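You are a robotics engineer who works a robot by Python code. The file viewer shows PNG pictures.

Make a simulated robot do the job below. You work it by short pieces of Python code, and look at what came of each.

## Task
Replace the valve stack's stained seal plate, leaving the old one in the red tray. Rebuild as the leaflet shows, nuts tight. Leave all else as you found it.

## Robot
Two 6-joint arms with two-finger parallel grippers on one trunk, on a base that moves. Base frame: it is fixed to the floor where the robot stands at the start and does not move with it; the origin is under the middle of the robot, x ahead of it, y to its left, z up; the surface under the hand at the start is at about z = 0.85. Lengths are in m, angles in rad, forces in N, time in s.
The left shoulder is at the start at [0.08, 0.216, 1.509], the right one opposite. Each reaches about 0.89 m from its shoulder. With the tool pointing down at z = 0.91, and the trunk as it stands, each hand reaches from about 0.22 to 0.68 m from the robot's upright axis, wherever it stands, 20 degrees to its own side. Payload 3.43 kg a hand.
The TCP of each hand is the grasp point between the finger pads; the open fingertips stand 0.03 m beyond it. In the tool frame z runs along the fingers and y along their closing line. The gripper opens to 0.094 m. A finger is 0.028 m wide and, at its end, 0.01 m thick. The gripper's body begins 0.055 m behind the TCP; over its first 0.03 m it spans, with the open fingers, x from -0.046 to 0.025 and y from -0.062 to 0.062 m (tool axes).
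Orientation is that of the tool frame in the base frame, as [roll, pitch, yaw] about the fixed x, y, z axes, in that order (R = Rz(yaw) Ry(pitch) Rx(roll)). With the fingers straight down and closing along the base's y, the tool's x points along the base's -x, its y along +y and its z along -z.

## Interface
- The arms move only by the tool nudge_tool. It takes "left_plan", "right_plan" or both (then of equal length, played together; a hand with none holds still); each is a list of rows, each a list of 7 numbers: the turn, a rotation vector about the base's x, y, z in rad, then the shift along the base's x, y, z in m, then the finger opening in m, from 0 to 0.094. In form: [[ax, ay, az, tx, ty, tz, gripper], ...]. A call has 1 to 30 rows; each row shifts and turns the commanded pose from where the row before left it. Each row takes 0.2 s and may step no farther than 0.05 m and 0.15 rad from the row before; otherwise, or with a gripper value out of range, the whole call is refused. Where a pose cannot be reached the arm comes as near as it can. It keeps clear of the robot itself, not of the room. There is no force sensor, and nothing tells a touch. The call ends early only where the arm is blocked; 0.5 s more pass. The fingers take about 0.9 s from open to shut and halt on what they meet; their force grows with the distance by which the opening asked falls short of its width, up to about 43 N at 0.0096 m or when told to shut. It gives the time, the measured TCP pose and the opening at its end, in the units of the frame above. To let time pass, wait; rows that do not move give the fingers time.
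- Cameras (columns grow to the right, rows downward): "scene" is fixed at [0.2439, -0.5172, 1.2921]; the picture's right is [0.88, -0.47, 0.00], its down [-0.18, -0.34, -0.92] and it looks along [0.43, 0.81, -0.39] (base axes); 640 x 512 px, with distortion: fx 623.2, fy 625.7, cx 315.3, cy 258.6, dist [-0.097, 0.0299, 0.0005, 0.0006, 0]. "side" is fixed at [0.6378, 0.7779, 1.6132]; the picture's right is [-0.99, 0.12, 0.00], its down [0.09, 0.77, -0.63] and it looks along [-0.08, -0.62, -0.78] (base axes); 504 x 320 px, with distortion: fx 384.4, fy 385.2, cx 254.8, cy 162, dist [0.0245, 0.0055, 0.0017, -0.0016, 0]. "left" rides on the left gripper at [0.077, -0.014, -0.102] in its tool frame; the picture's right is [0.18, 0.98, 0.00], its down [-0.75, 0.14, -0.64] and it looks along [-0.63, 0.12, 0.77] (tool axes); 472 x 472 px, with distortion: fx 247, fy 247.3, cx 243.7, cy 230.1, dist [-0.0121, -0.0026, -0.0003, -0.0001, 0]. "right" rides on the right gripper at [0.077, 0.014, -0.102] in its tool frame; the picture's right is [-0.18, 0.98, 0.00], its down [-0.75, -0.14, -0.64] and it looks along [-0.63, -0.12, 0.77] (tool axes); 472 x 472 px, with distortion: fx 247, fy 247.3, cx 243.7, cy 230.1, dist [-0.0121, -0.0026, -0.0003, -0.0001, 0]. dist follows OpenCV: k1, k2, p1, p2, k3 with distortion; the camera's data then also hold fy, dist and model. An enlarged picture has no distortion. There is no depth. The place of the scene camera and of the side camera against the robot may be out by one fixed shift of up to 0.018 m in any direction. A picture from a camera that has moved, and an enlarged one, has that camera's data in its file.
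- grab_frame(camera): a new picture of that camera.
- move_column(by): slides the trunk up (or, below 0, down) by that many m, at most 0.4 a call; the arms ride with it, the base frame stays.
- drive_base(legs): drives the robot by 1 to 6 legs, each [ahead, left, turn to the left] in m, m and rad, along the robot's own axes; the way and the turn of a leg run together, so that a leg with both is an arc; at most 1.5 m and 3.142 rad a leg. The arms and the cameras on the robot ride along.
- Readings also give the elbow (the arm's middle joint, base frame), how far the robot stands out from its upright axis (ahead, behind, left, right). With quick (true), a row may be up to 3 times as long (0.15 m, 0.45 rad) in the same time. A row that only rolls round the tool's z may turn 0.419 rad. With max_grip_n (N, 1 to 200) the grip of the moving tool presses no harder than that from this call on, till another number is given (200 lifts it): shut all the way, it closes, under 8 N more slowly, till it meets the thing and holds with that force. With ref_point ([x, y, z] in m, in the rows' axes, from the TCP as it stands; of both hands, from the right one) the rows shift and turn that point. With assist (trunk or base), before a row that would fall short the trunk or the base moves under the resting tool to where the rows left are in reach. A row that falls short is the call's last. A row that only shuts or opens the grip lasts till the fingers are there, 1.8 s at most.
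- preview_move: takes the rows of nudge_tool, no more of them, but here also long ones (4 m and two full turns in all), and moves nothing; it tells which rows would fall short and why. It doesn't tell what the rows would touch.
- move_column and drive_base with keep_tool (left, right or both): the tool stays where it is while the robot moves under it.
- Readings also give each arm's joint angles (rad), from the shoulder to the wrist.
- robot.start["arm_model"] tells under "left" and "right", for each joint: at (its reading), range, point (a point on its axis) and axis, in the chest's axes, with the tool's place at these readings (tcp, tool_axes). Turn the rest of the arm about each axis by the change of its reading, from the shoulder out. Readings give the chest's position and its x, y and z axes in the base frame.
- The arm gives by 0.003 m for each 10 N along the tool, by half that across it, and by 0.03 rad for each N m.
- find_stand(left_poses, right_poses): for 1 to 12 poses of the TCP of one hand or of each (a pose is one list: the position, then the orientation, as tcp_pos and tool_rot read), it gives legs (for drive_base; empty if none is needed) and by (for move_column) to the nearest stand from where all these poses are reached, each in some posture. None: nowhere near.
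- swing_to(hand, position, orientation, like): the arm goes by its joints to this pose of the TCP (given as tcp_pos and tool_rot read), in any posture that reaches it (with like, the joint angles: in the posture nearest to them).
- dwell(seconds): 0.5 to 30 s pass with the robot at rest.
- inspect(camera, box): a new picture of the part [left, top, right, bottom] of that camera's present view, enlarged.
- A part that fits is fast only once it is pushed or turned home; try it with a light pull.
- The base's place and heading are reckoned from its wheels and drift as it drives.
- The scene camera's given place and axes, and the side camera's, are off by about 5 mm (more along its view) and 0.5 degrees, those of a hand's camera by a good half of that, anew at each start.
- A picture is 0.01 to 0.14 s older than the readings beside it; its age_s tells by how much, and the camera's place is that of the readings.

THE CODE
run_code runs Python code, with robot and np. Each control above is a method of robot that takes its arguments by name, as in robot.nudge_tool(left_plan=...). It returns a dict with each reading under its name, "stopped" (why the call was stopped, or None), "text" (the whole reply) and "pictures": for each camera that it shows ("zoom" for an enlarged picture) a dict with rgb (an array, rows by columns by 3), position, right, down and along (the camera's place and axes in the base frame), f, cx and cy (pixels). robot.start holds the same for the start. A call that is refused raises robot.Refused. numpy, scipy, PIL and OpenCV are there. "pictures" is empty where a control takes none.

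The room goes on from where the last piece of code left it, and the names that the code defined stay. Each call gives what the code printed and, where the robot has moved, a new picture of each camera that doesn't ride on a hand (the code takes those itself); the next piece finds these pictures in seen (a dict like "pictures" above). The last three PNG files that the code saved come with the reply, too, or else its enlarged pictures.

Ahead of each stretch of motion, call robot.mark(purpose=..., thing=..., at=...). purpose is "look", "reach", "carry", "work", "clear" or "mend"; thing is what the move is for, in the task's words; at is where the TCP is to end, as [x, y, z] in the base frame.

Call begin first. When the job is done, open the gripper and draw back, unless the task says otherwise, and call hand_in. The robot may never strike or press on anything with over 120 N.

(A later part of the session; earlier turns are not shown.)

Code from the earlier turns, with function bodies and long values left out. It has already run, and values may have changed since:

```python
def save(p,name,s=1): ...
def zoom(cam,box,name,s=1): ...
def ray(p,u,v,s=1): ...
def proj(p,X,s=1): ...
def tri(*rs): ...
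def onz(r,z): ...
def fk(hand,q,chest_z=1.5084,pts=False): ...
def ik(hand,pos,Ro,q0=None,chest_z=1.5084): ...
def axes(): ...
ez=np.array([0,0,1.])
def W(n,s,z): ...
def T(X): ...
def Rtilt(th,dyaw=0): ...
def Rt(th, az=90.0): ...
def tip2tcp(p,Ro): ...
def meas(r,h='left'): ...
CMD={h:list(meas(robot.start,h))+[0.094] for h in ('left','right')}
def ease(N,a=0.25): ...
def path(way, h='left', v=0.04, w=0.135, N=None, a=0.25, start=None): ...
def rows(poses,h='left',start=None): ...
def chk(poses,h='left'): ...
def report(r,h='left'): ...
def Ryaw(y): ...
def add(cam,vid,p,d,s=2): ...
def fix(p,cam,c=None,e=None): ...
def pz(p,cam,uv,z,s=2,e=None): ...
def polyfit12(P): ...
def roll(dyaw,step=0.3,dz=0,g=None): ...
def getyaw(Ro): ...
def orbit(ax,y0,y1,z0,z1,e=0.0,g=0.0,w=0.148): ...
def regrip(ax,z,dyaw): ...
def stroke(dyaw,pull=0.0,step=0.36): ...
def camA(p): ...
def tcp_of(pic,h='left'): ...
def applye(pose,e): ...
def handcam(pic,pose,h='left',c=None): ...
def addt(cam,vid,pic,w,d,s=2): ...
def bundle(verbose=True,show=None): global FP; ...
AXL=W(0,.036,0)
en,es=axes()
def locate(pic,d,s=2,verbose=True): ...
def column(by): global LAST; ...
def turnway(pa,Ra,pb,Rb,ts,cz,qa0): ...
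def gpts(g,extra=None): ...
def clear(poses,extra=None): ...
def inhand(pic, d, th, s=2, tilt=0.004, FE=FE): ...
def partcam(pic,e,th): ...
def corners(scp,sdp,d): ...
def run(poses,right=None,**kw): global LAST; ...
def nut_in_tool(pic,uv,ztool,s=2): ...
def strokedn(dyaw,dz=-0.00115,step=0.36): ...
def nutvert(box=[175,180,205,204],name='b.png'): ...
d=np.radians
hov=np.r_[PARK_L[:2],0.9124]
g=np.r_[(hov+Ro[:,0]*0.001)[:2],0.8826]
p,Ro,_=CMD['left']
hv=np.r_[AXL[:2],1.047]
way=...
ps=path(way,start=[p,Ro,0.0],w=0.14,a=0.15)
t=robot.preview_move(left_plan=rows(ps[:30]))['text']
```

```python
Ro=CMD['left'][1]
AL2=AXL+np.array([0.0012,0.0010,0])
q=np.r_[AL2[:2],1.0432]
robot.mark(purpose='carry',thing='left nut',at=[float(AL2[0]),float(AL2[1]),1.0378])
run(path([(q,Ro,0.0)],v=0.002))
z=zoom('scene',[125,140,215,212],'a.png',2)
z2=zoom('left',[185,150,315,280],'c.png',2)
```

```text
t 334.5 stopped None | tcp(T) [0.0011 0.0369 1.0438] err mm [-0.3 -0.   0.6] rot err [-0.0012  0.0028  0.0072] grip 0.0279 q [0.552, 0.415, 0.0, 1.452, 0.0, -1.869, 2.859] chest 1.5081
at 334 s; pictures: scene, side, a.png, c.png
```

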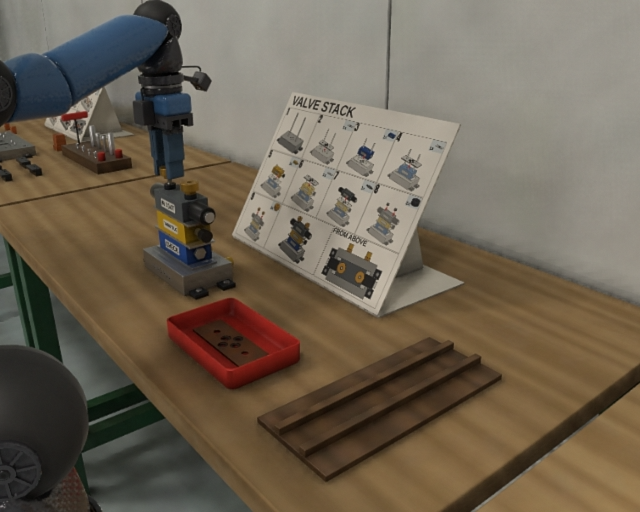

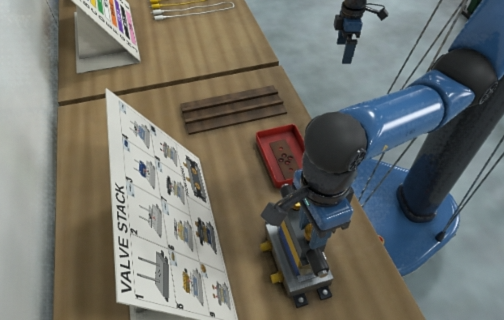

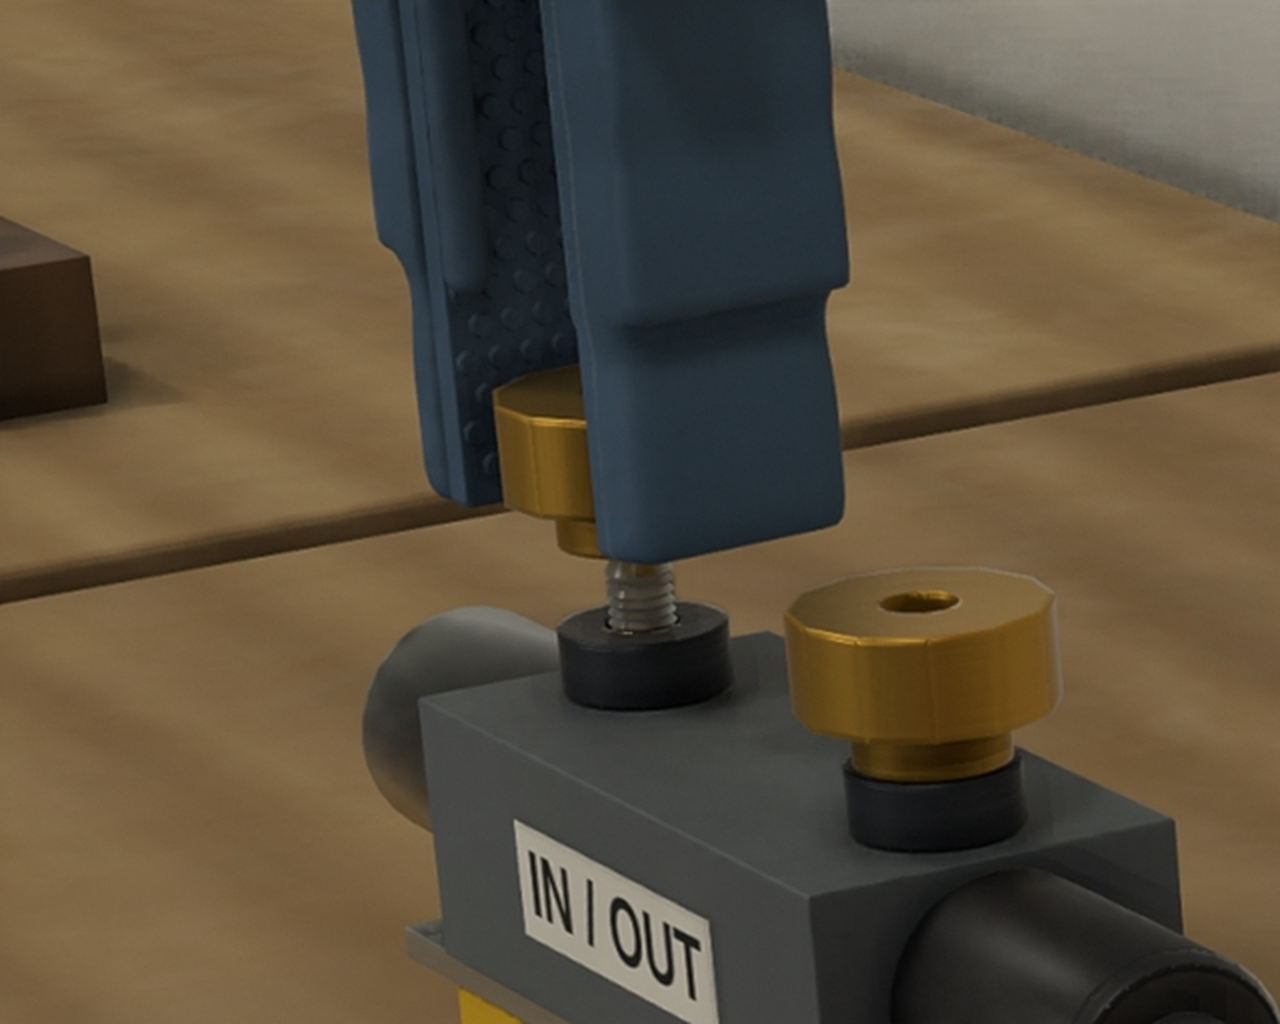

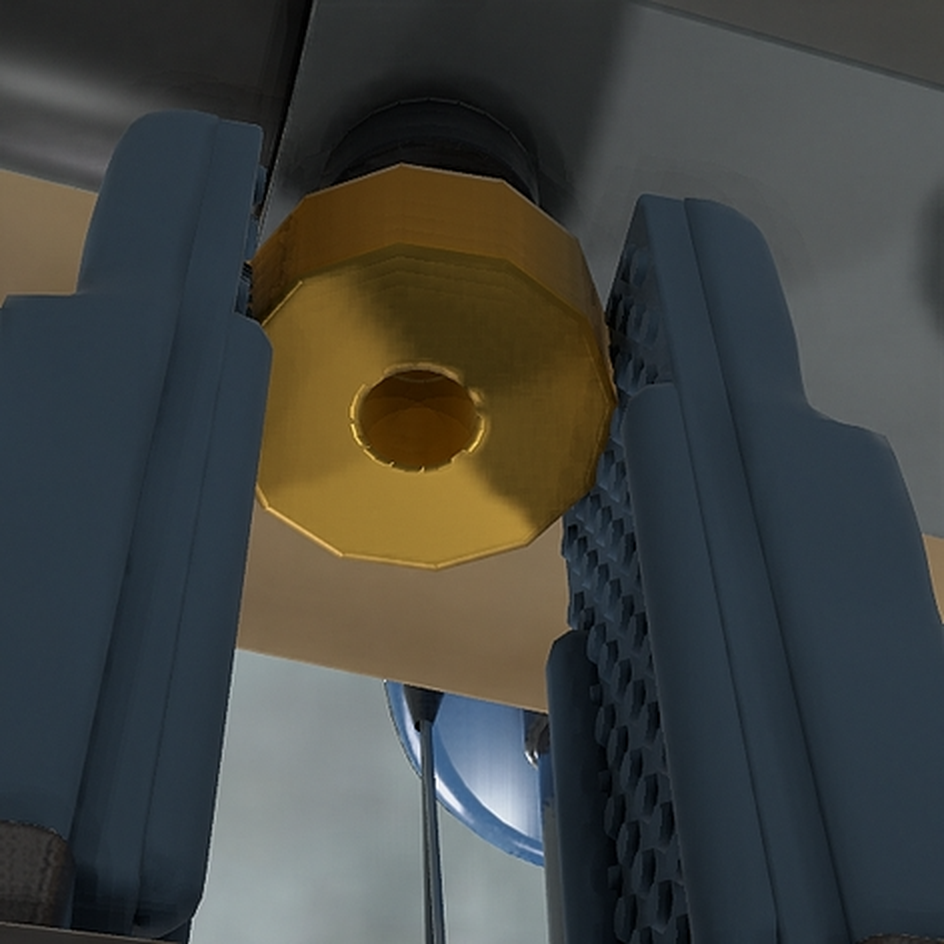

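```python
AL2=AL2+np.array([0.0001,-0.0004,0])
q=np.r_[AL2[:2],1.0378]
run(path([(q,Ro,0.0)],v=0.003))
z=zoom('scene',[125,140,215,212],'a.png',2)
z2=zoom('left',[185,150,315,280],'c.png',2)
```

```text
t 335.6 stopped None | tcp(T) [0.0019 0.0355 1.04  ] err mm [ 0.4 -1.   2.2] rot err [0.0029 0.0029 0.0022] grip 0.0276 q [0.552, 0.412, 0.0, 1.442, -0.002, -1.855, 2.854] chest 1.5081
at 336 s; pictures: scene, side, a.png, c.png
```

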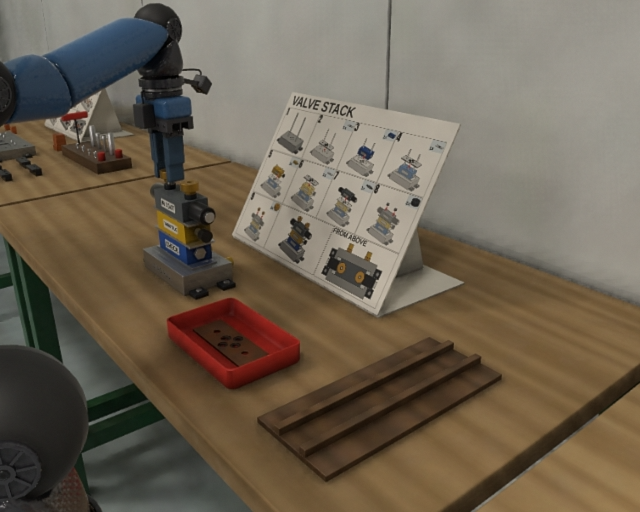

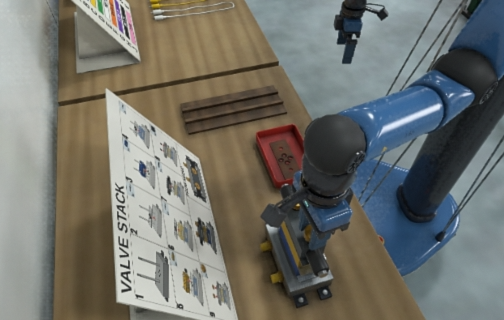

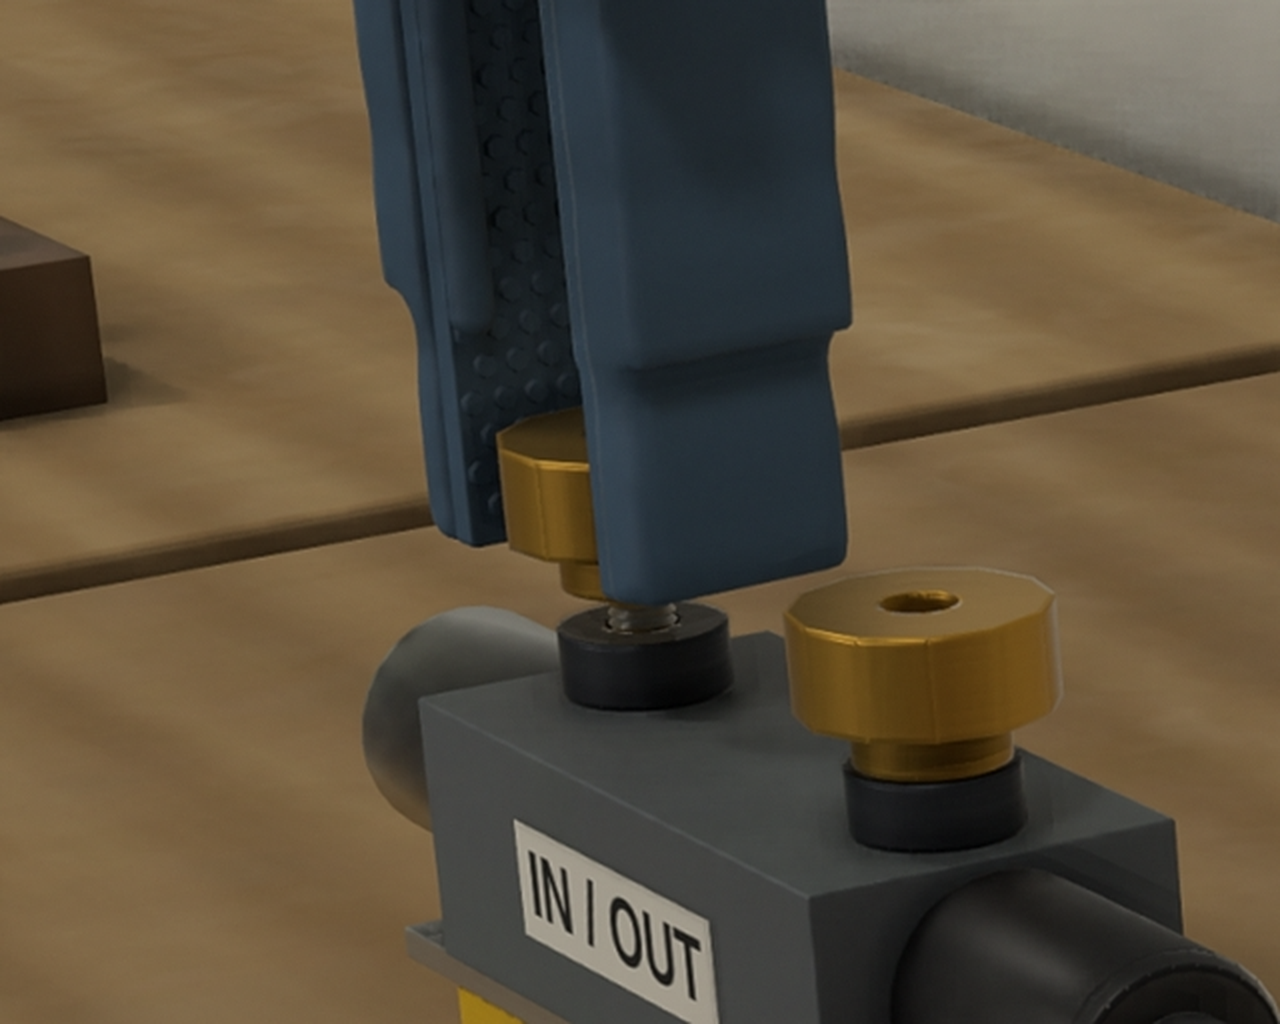

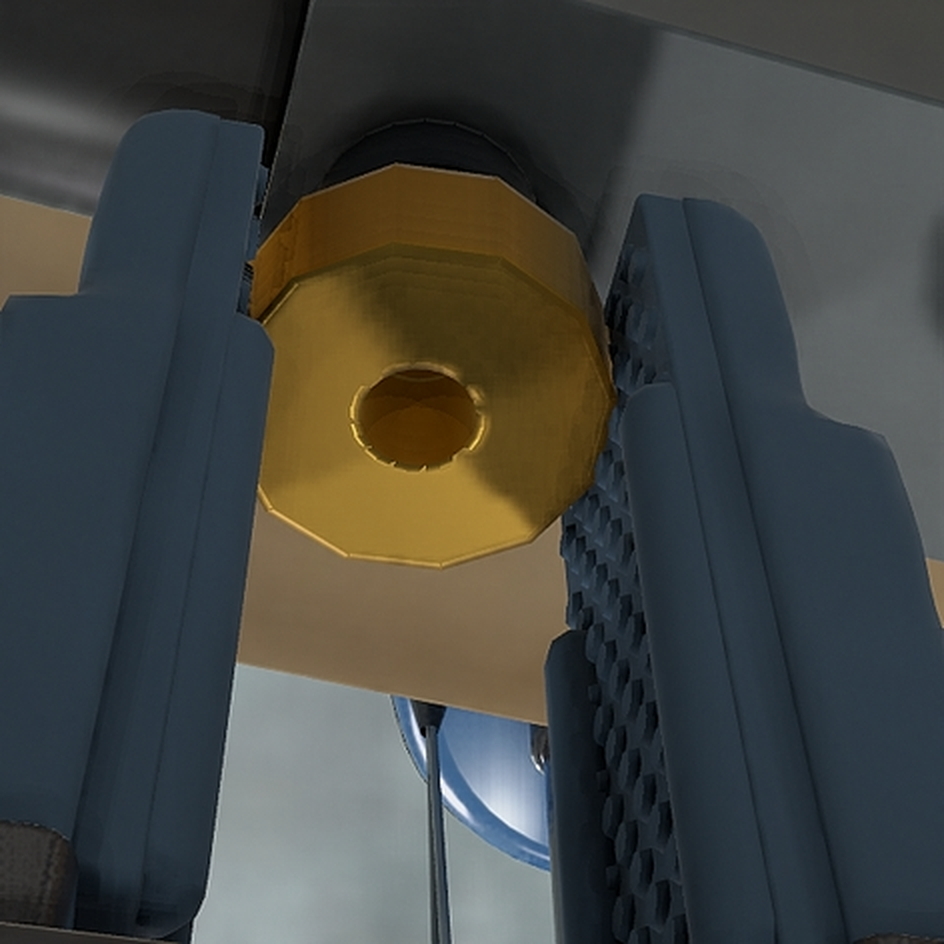

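```python
robot.mark(purpose='work',thing='left nut',at=[float(AL2[0]),float(AL2[1]),1.0363])
run(roll(np.radians(-330),0.33,dz=-0.0015))
print(np.degrees(getyaw(CMD['left'][1])))
z=zoom('scene',[125,140,215,212],'a.png',2)
z2=zoom('left',[185,150,315,280],'c.png',2)
```

```text
t 340.3 stopped None | tcp(T) [-0.0006  0.0363  1.0374] err mm [-2.1 -0.2  1.1] rot err [0.0032 0.0004 0.0106] grip 0.0271 q [0.55, 0.412, 0.0, 1.438, -0.005, -1.848, -2.897] chest 1.5089
-134.99999999999997
at 340 s; pictures: scene, side, a.png, c.png
```

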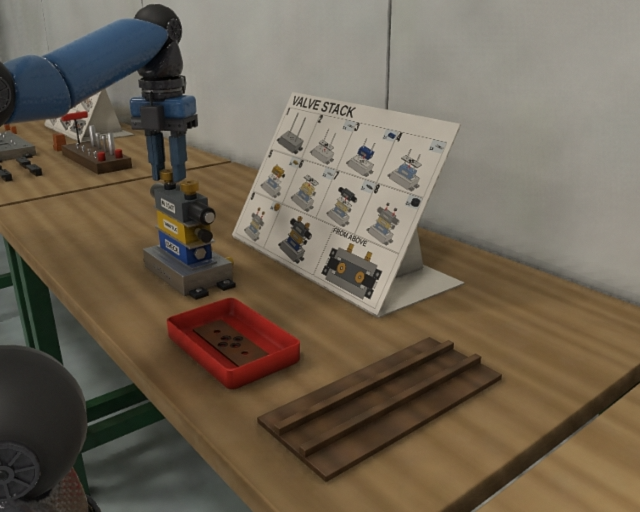

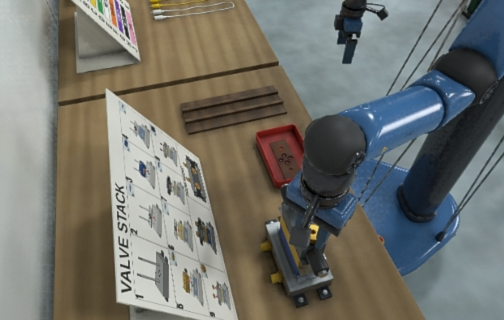

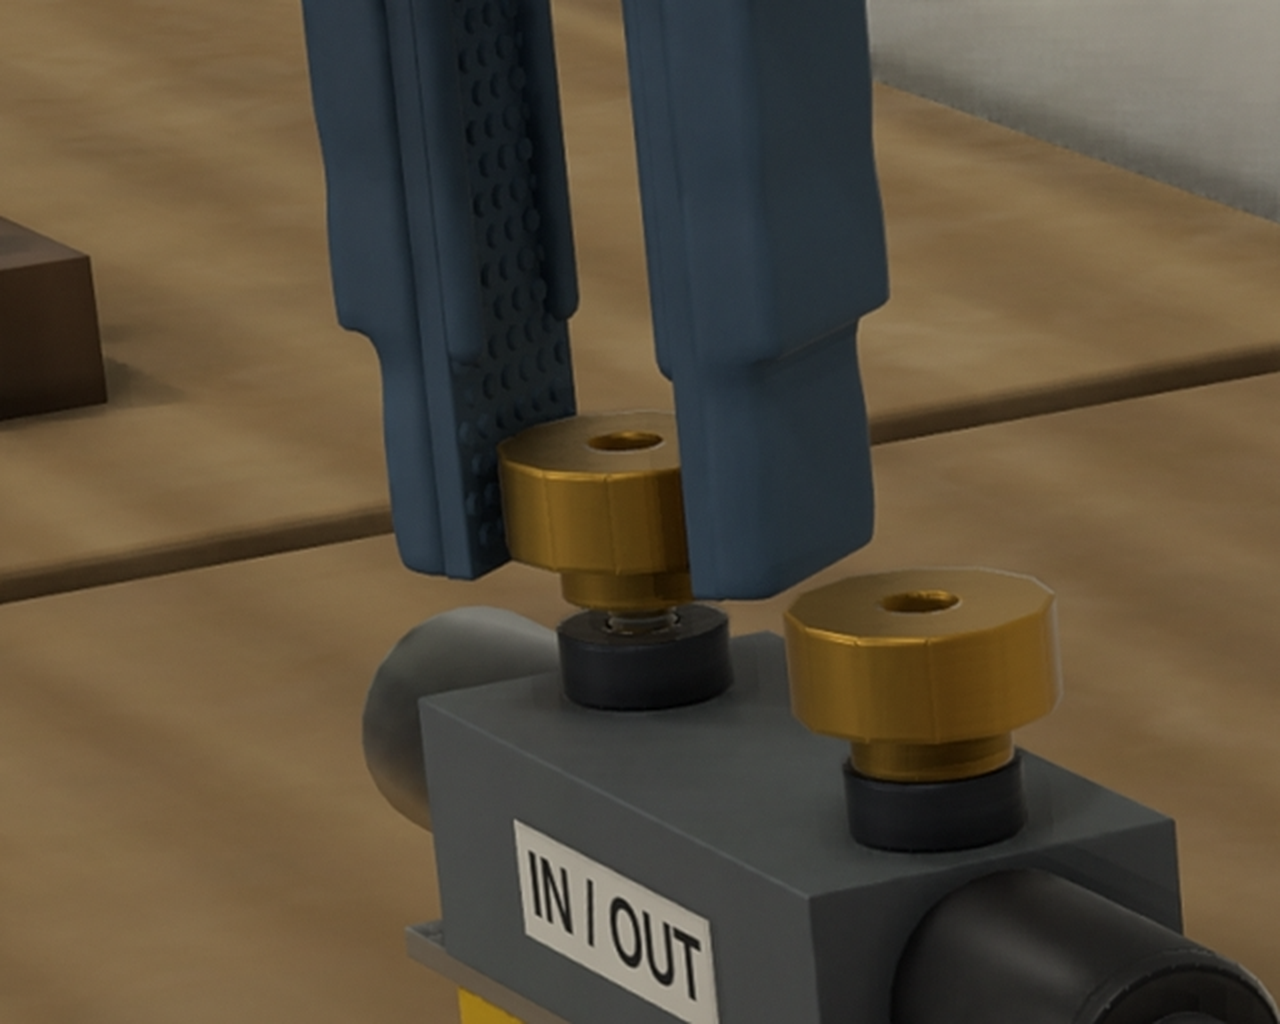

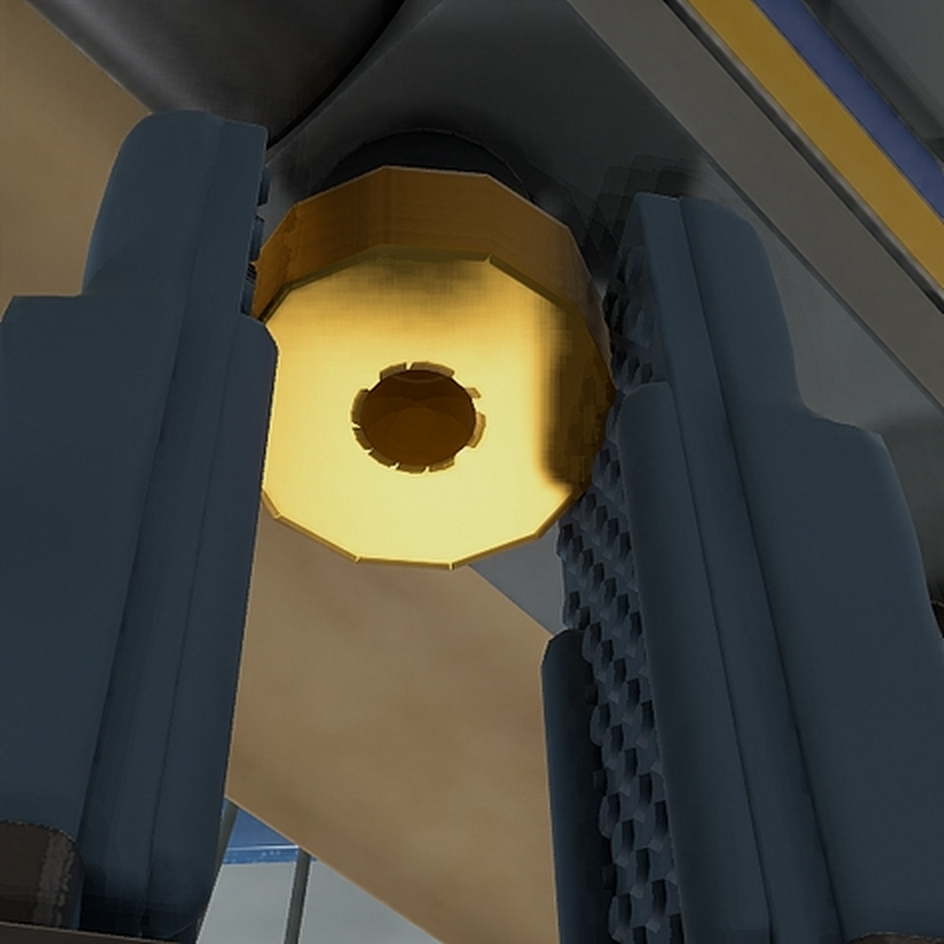

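```python
AL3=(AXL+AL2)/2
robot.mark(purpose='work',thing='left nut',at=[float(AL3[0]),float(AL3[1]),1.0343])
regrip(AL3,1.0366,np.radians(330))
strokedn(np.radians(-330))
z=zoom('scene',[125,140,215,212],'b.png',2)
regrip(AL3,1.0355,np.radians(330))
strokedn(np.radians(-330))
z=zoom('scene',[125,140,215,212],'a.png',2)
z2=zoom('left',[185,150,315,280],'c.png',2)
```

```text
t 345.4 stopped None | tcp(T) [0.0006 0.0362 1.0362] err mm [-0.2 -0.  -0.4] rot err [-0.0024  0.0066  0.0052] grip 0.0391 q [0.552, 0.41, 0.0, 1.435, 0.0, -1.852, 2.857] chest 1.5084
t 350.1 stopped None | tcp(T) [0.0006 0.0359 1.0341] err mm [-0.1 -0.3 -1.3] rot err [0.0004 0.0018 0.0086] grip 0.0291 q [0.553, 0.408, 0.0, 1.433, 0.002, -1.845, -2.901] chest 1.5084
t 355.1 stopped None | tcp(T) [0.0001 0.0351 1.0372] err mm [-0.7 -1.2  1.7] rot err [-0.0015 -0.0004  0.0092] grip 0.0387 q [0.552, 0.41, 0.0, 1.436, 0.0, -1.847, 2.862] chest 1.5084
t 360.1 stopped None | tcp(T) [-0.0005  0.0359  1.0348] err mm [-1.2 -0.3  0.4] rot err [-0.0032 -0.0004  0.0066] grip 0.0288 q [0.553, 0.408, 0.0, 1.431, 0.002, -1.843, -2.902] chest 1.5081
at 360 s; pictures: scene, side, b.png, a.png, c.png
```

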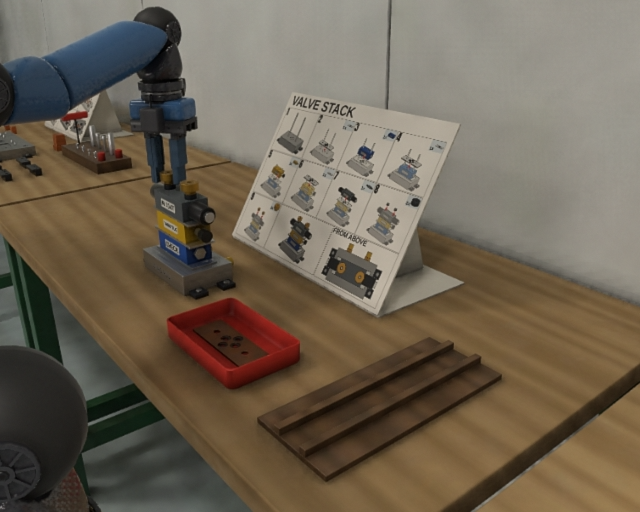

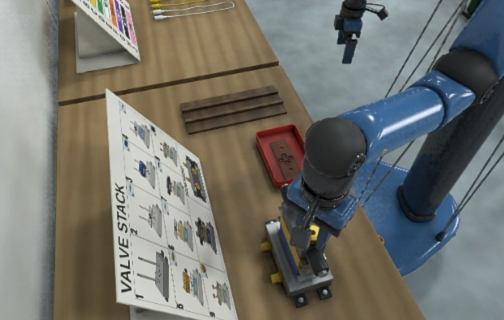

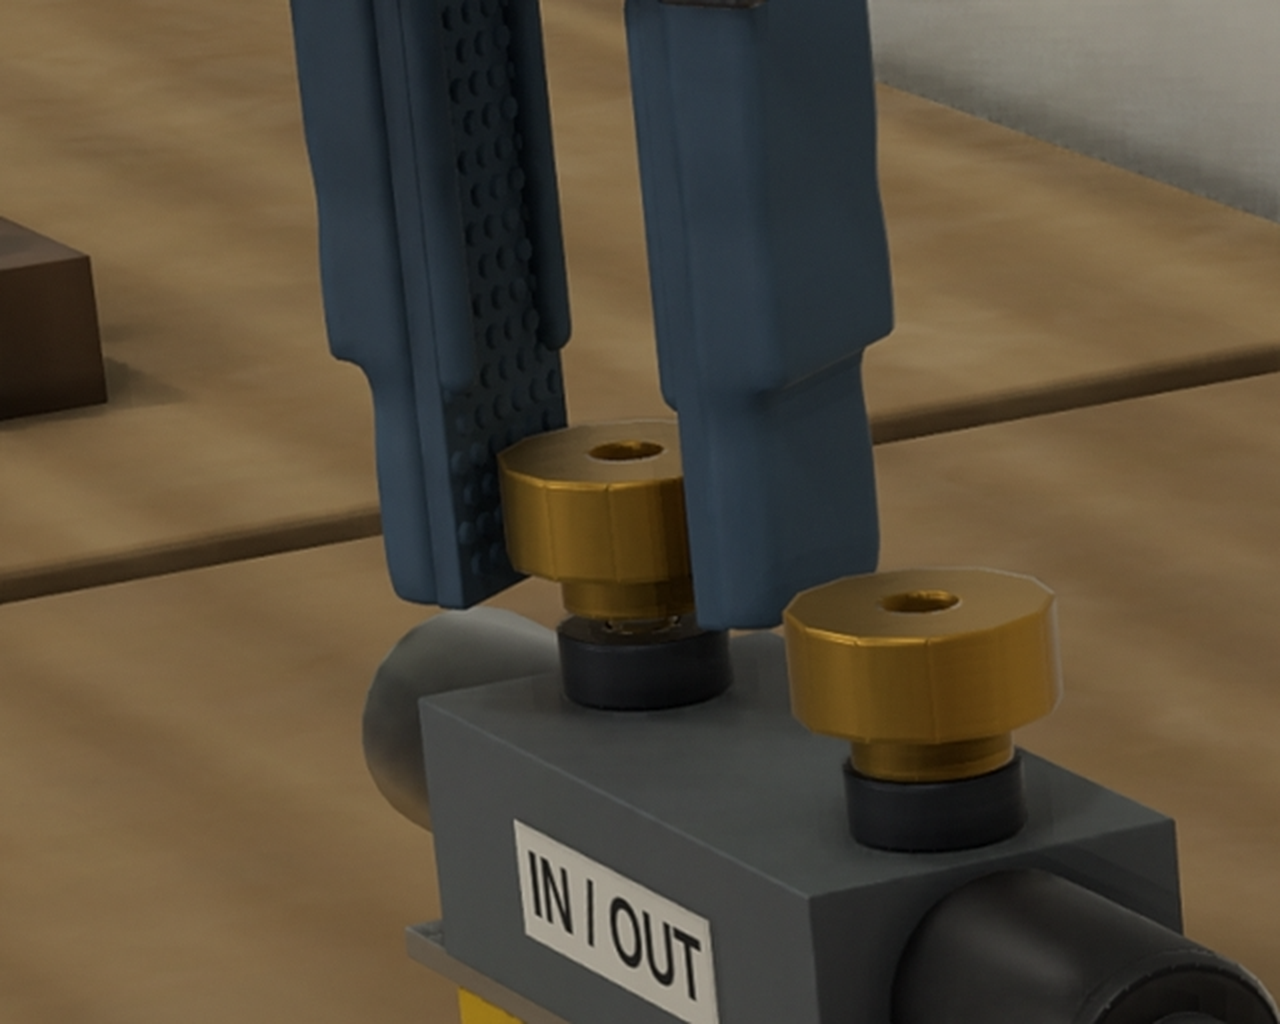

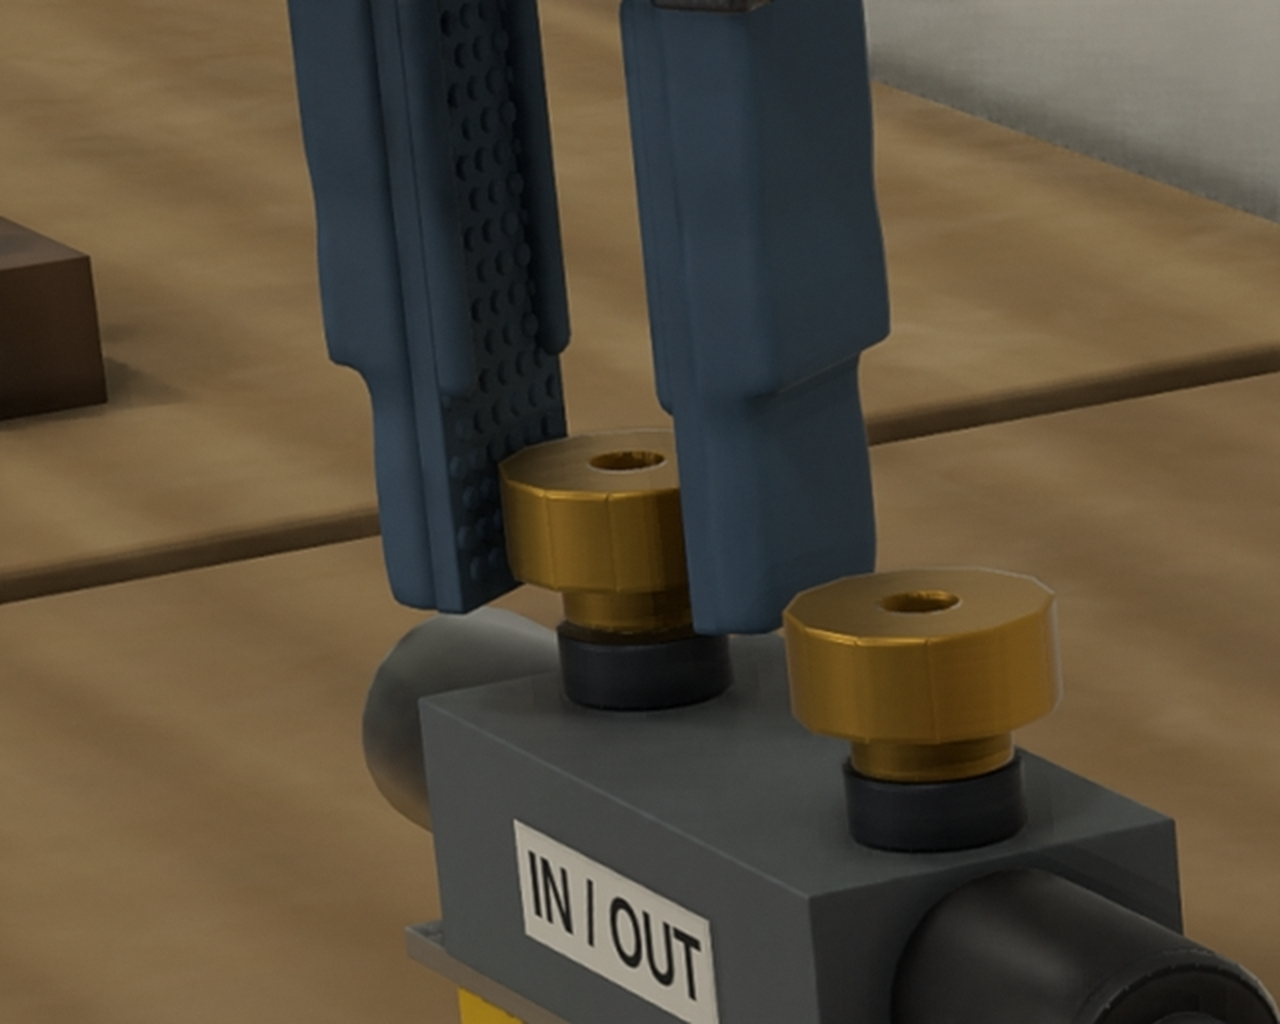

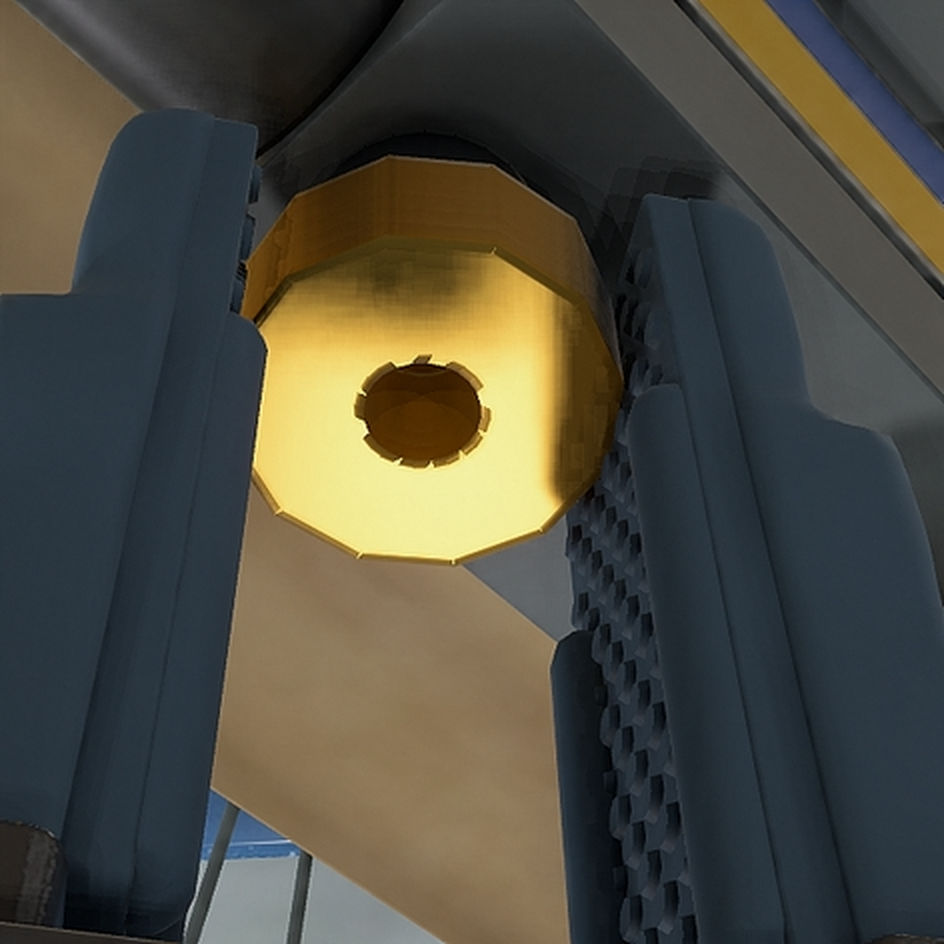

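```python
robot.mark(purpose='work',thing='left nut',at=[float(AL3[0]),float(AL3[1]),1.0328])
regrip(AL3,1.0344,np.radians(330))
strokedn(np.radians(-330))
z=zoom('scene',[125,140,215,212],'b.png',2)
regrip(AL3,1.0333,np.radians(243))
z2=zoom('left',[185,150,315,280],'c.png',2)
print(np.degrees(getyaw(CMD['left'][1])))
```

```text
t 365.2 stopped None | tcp(T) [-0.      0.0364  1.0344] err mm [-0.7  0.1  0. ] rot err [0.0035 0.001  0.0122] grip 0.0396 q [0.552, 0.407, 0.0, 1.435, -0.003, -1.841, 2.864] chest 1.5083
t 370.1 stopped None | tcp(T) [-0.0004  0.0356  1.0329] err mm [-1.1 -0.7 -0.4] rot err [0.0011 0.004  0.0086] grip 0.0269 q [0.552, 0.408, 0.0, 1.426, -0.002, -1.838, -2.899] chest 1.5083
t 374.3 stopped None | tcp(T) [0.0005 0.0346 1.0329] err mm [-0.2 -1.6 -0.4] rot err [-0.002  -0.0034  0.0156] grip 0.0391 q [0.553, 0.405, 0.0, 1.433, 0.003, -1.836, 1.347] chest 1.5083
107.99999999999987
at 374 s; pictures: scene, side, b.png, c.png
```

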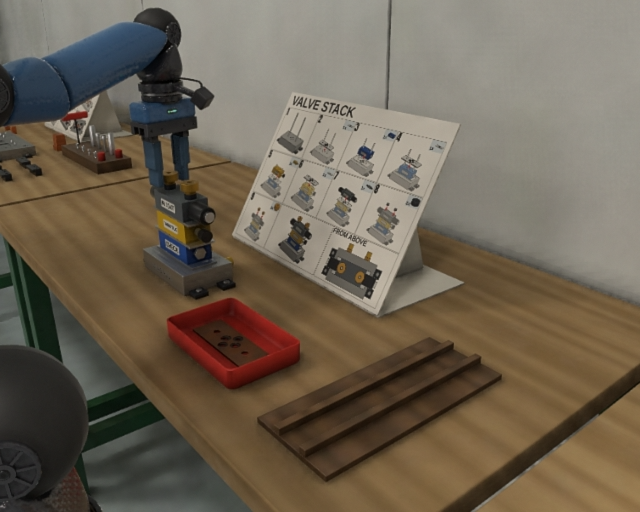

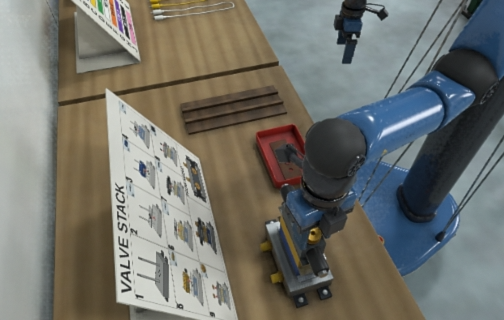

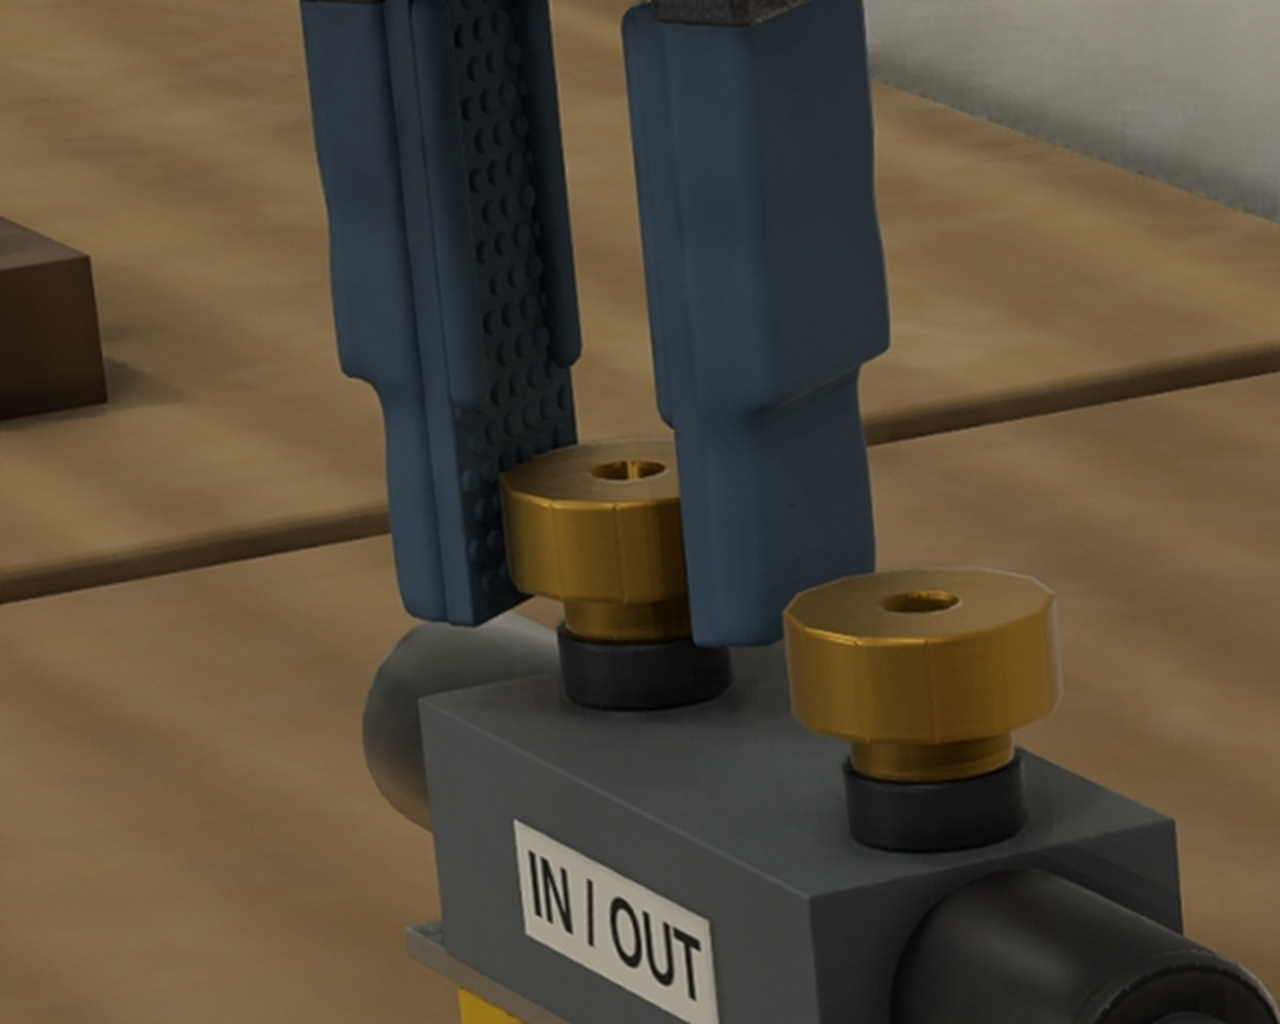

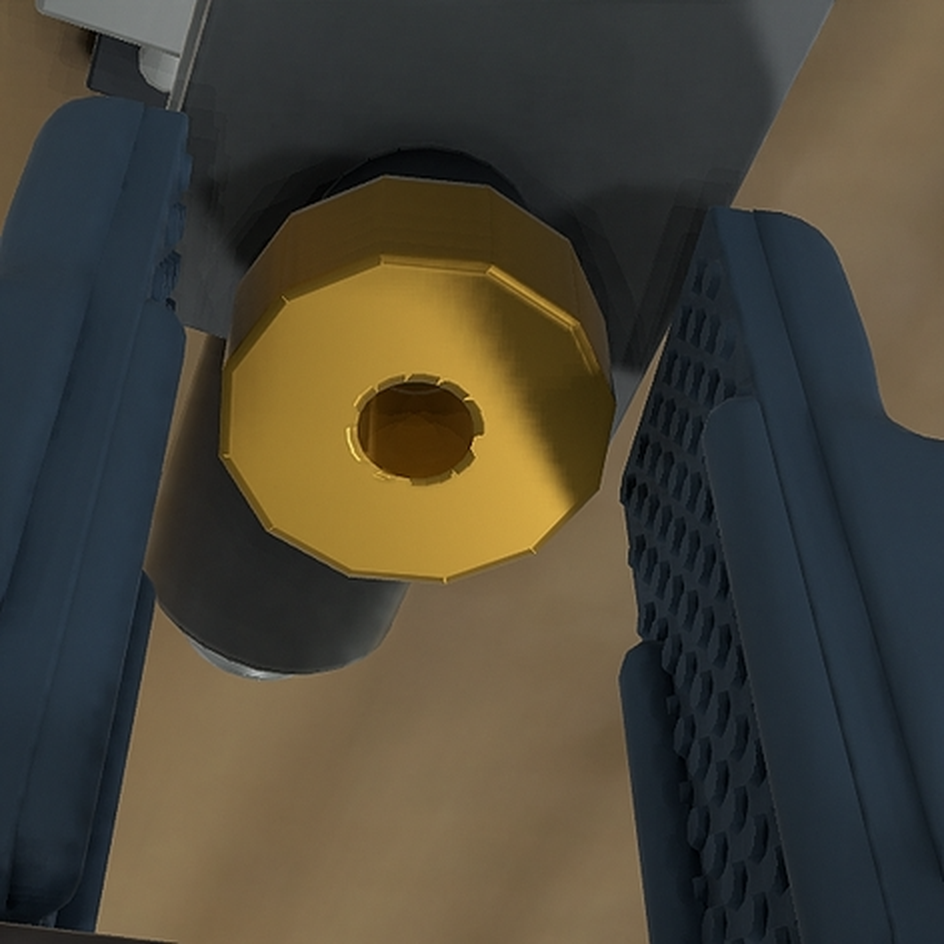

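```python
strokedn(np.radians(-180),dz=-0.0005,step=0.22)
print(np.degrees(getyaw(CMD['left'][1])))
z=zoom('scene',[154,166,184,190],'b.png',2)
z2=zoom('left',[185,150,315,280],'c.png',2)
```

```text
t 378.9 stopped None | tcp(T) [0.0007 0.0345 1.0324] err mm [-0.1 -1.8 -0.4] rot err [ 0.0005 -0.0015  0.017 ] grip 0.0289 q [0.552, 0.403, 0.0, 1.436, 0.002, -1.836, -1.791] chest 1.508
-72.0000000000001
at 379 s; pictures: scene, side, b.png, c.png
```

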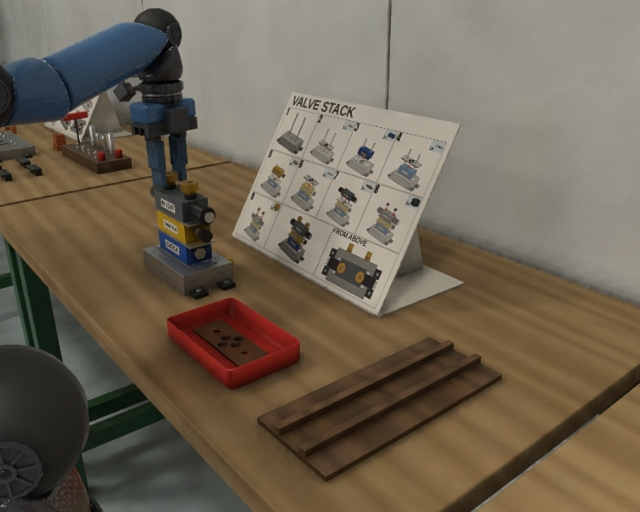

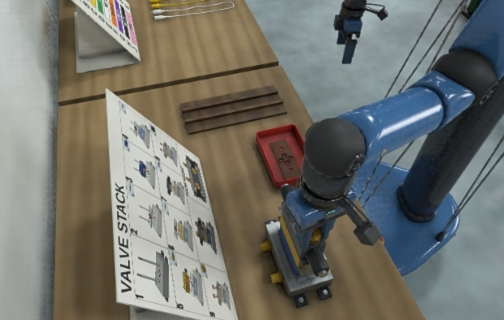

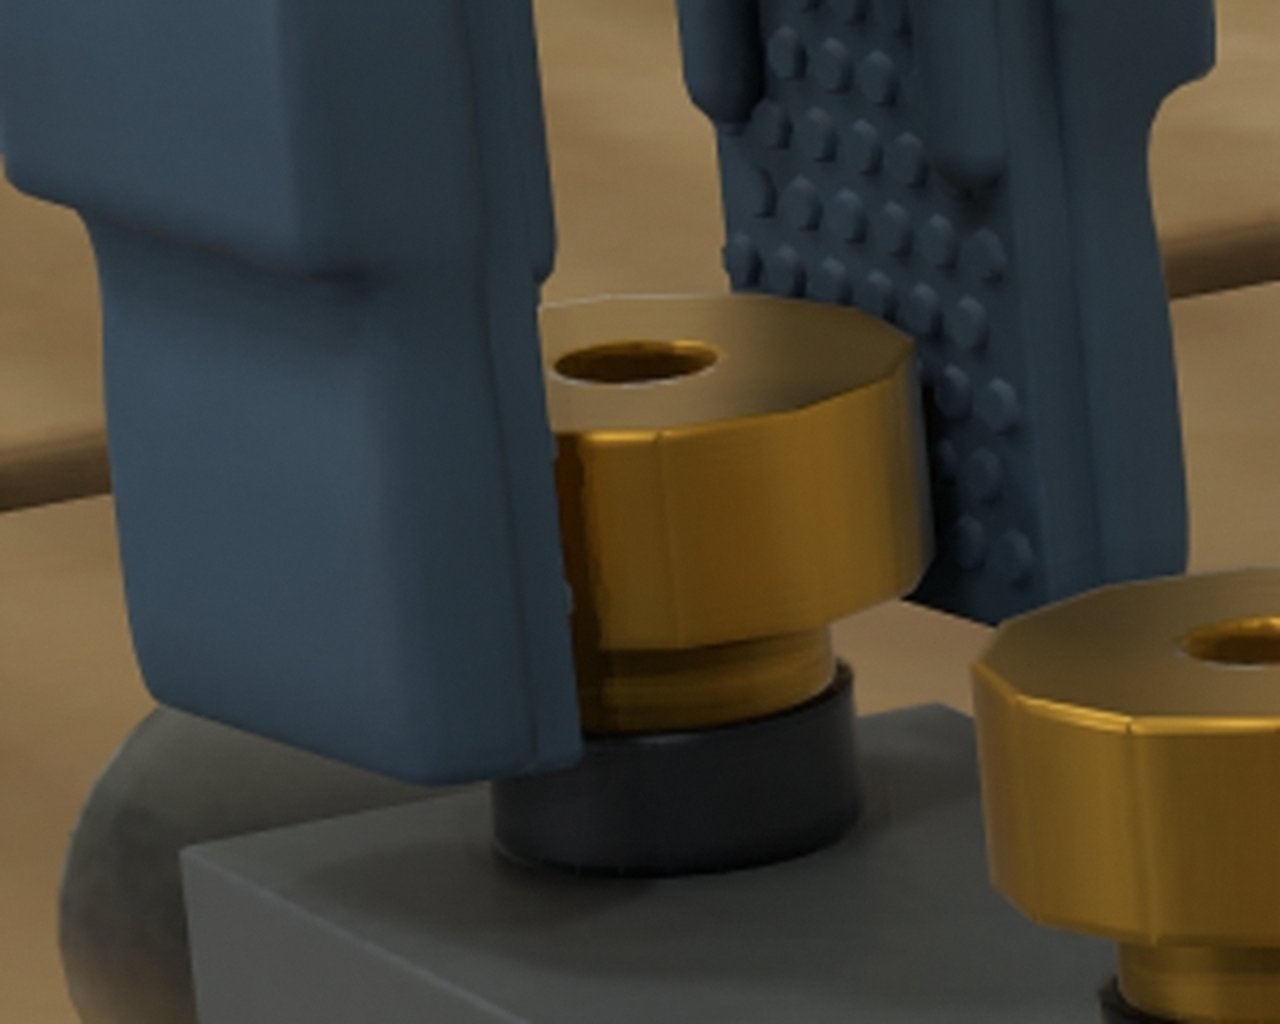

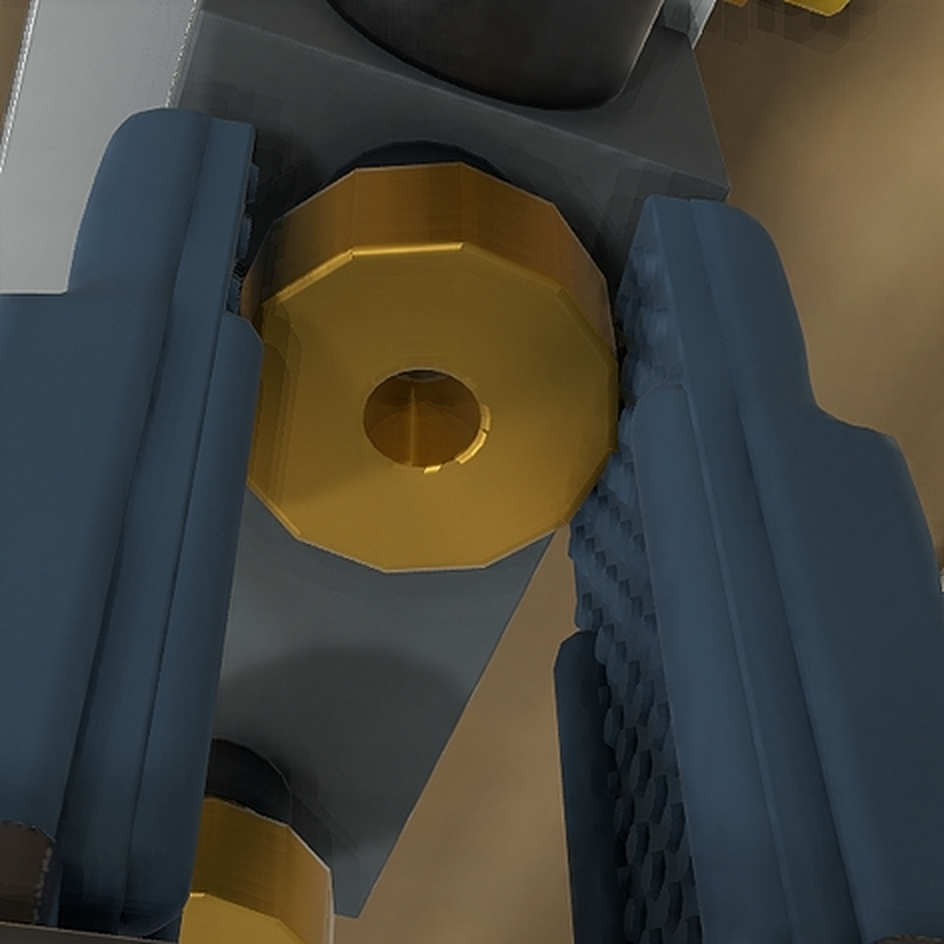

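```python
run(roll(np.radians(-36),0.12))
print(np.degrees(getyaw(CMD['left'][1])))
z=zoom('scene',[154,166,184,190],'b.png',2)
z2=zoom('left',[185,150,315,280],'c.png',2)
```

```text
t 380.6 stopped None | tcp(T) [-0.0003  0.0358  1.0333] err mm [-1.  -0.5  0.5] rot err [ 0.0002 -0.0028  0.0234] grip 0.0284 q [0.553, 0.407, 0.0, 1.431, 0.002, -1.836, -2.41] chest 1.508
-108.0000000000001
at 381 s; pictures: scene, side, b.png, c.png
```

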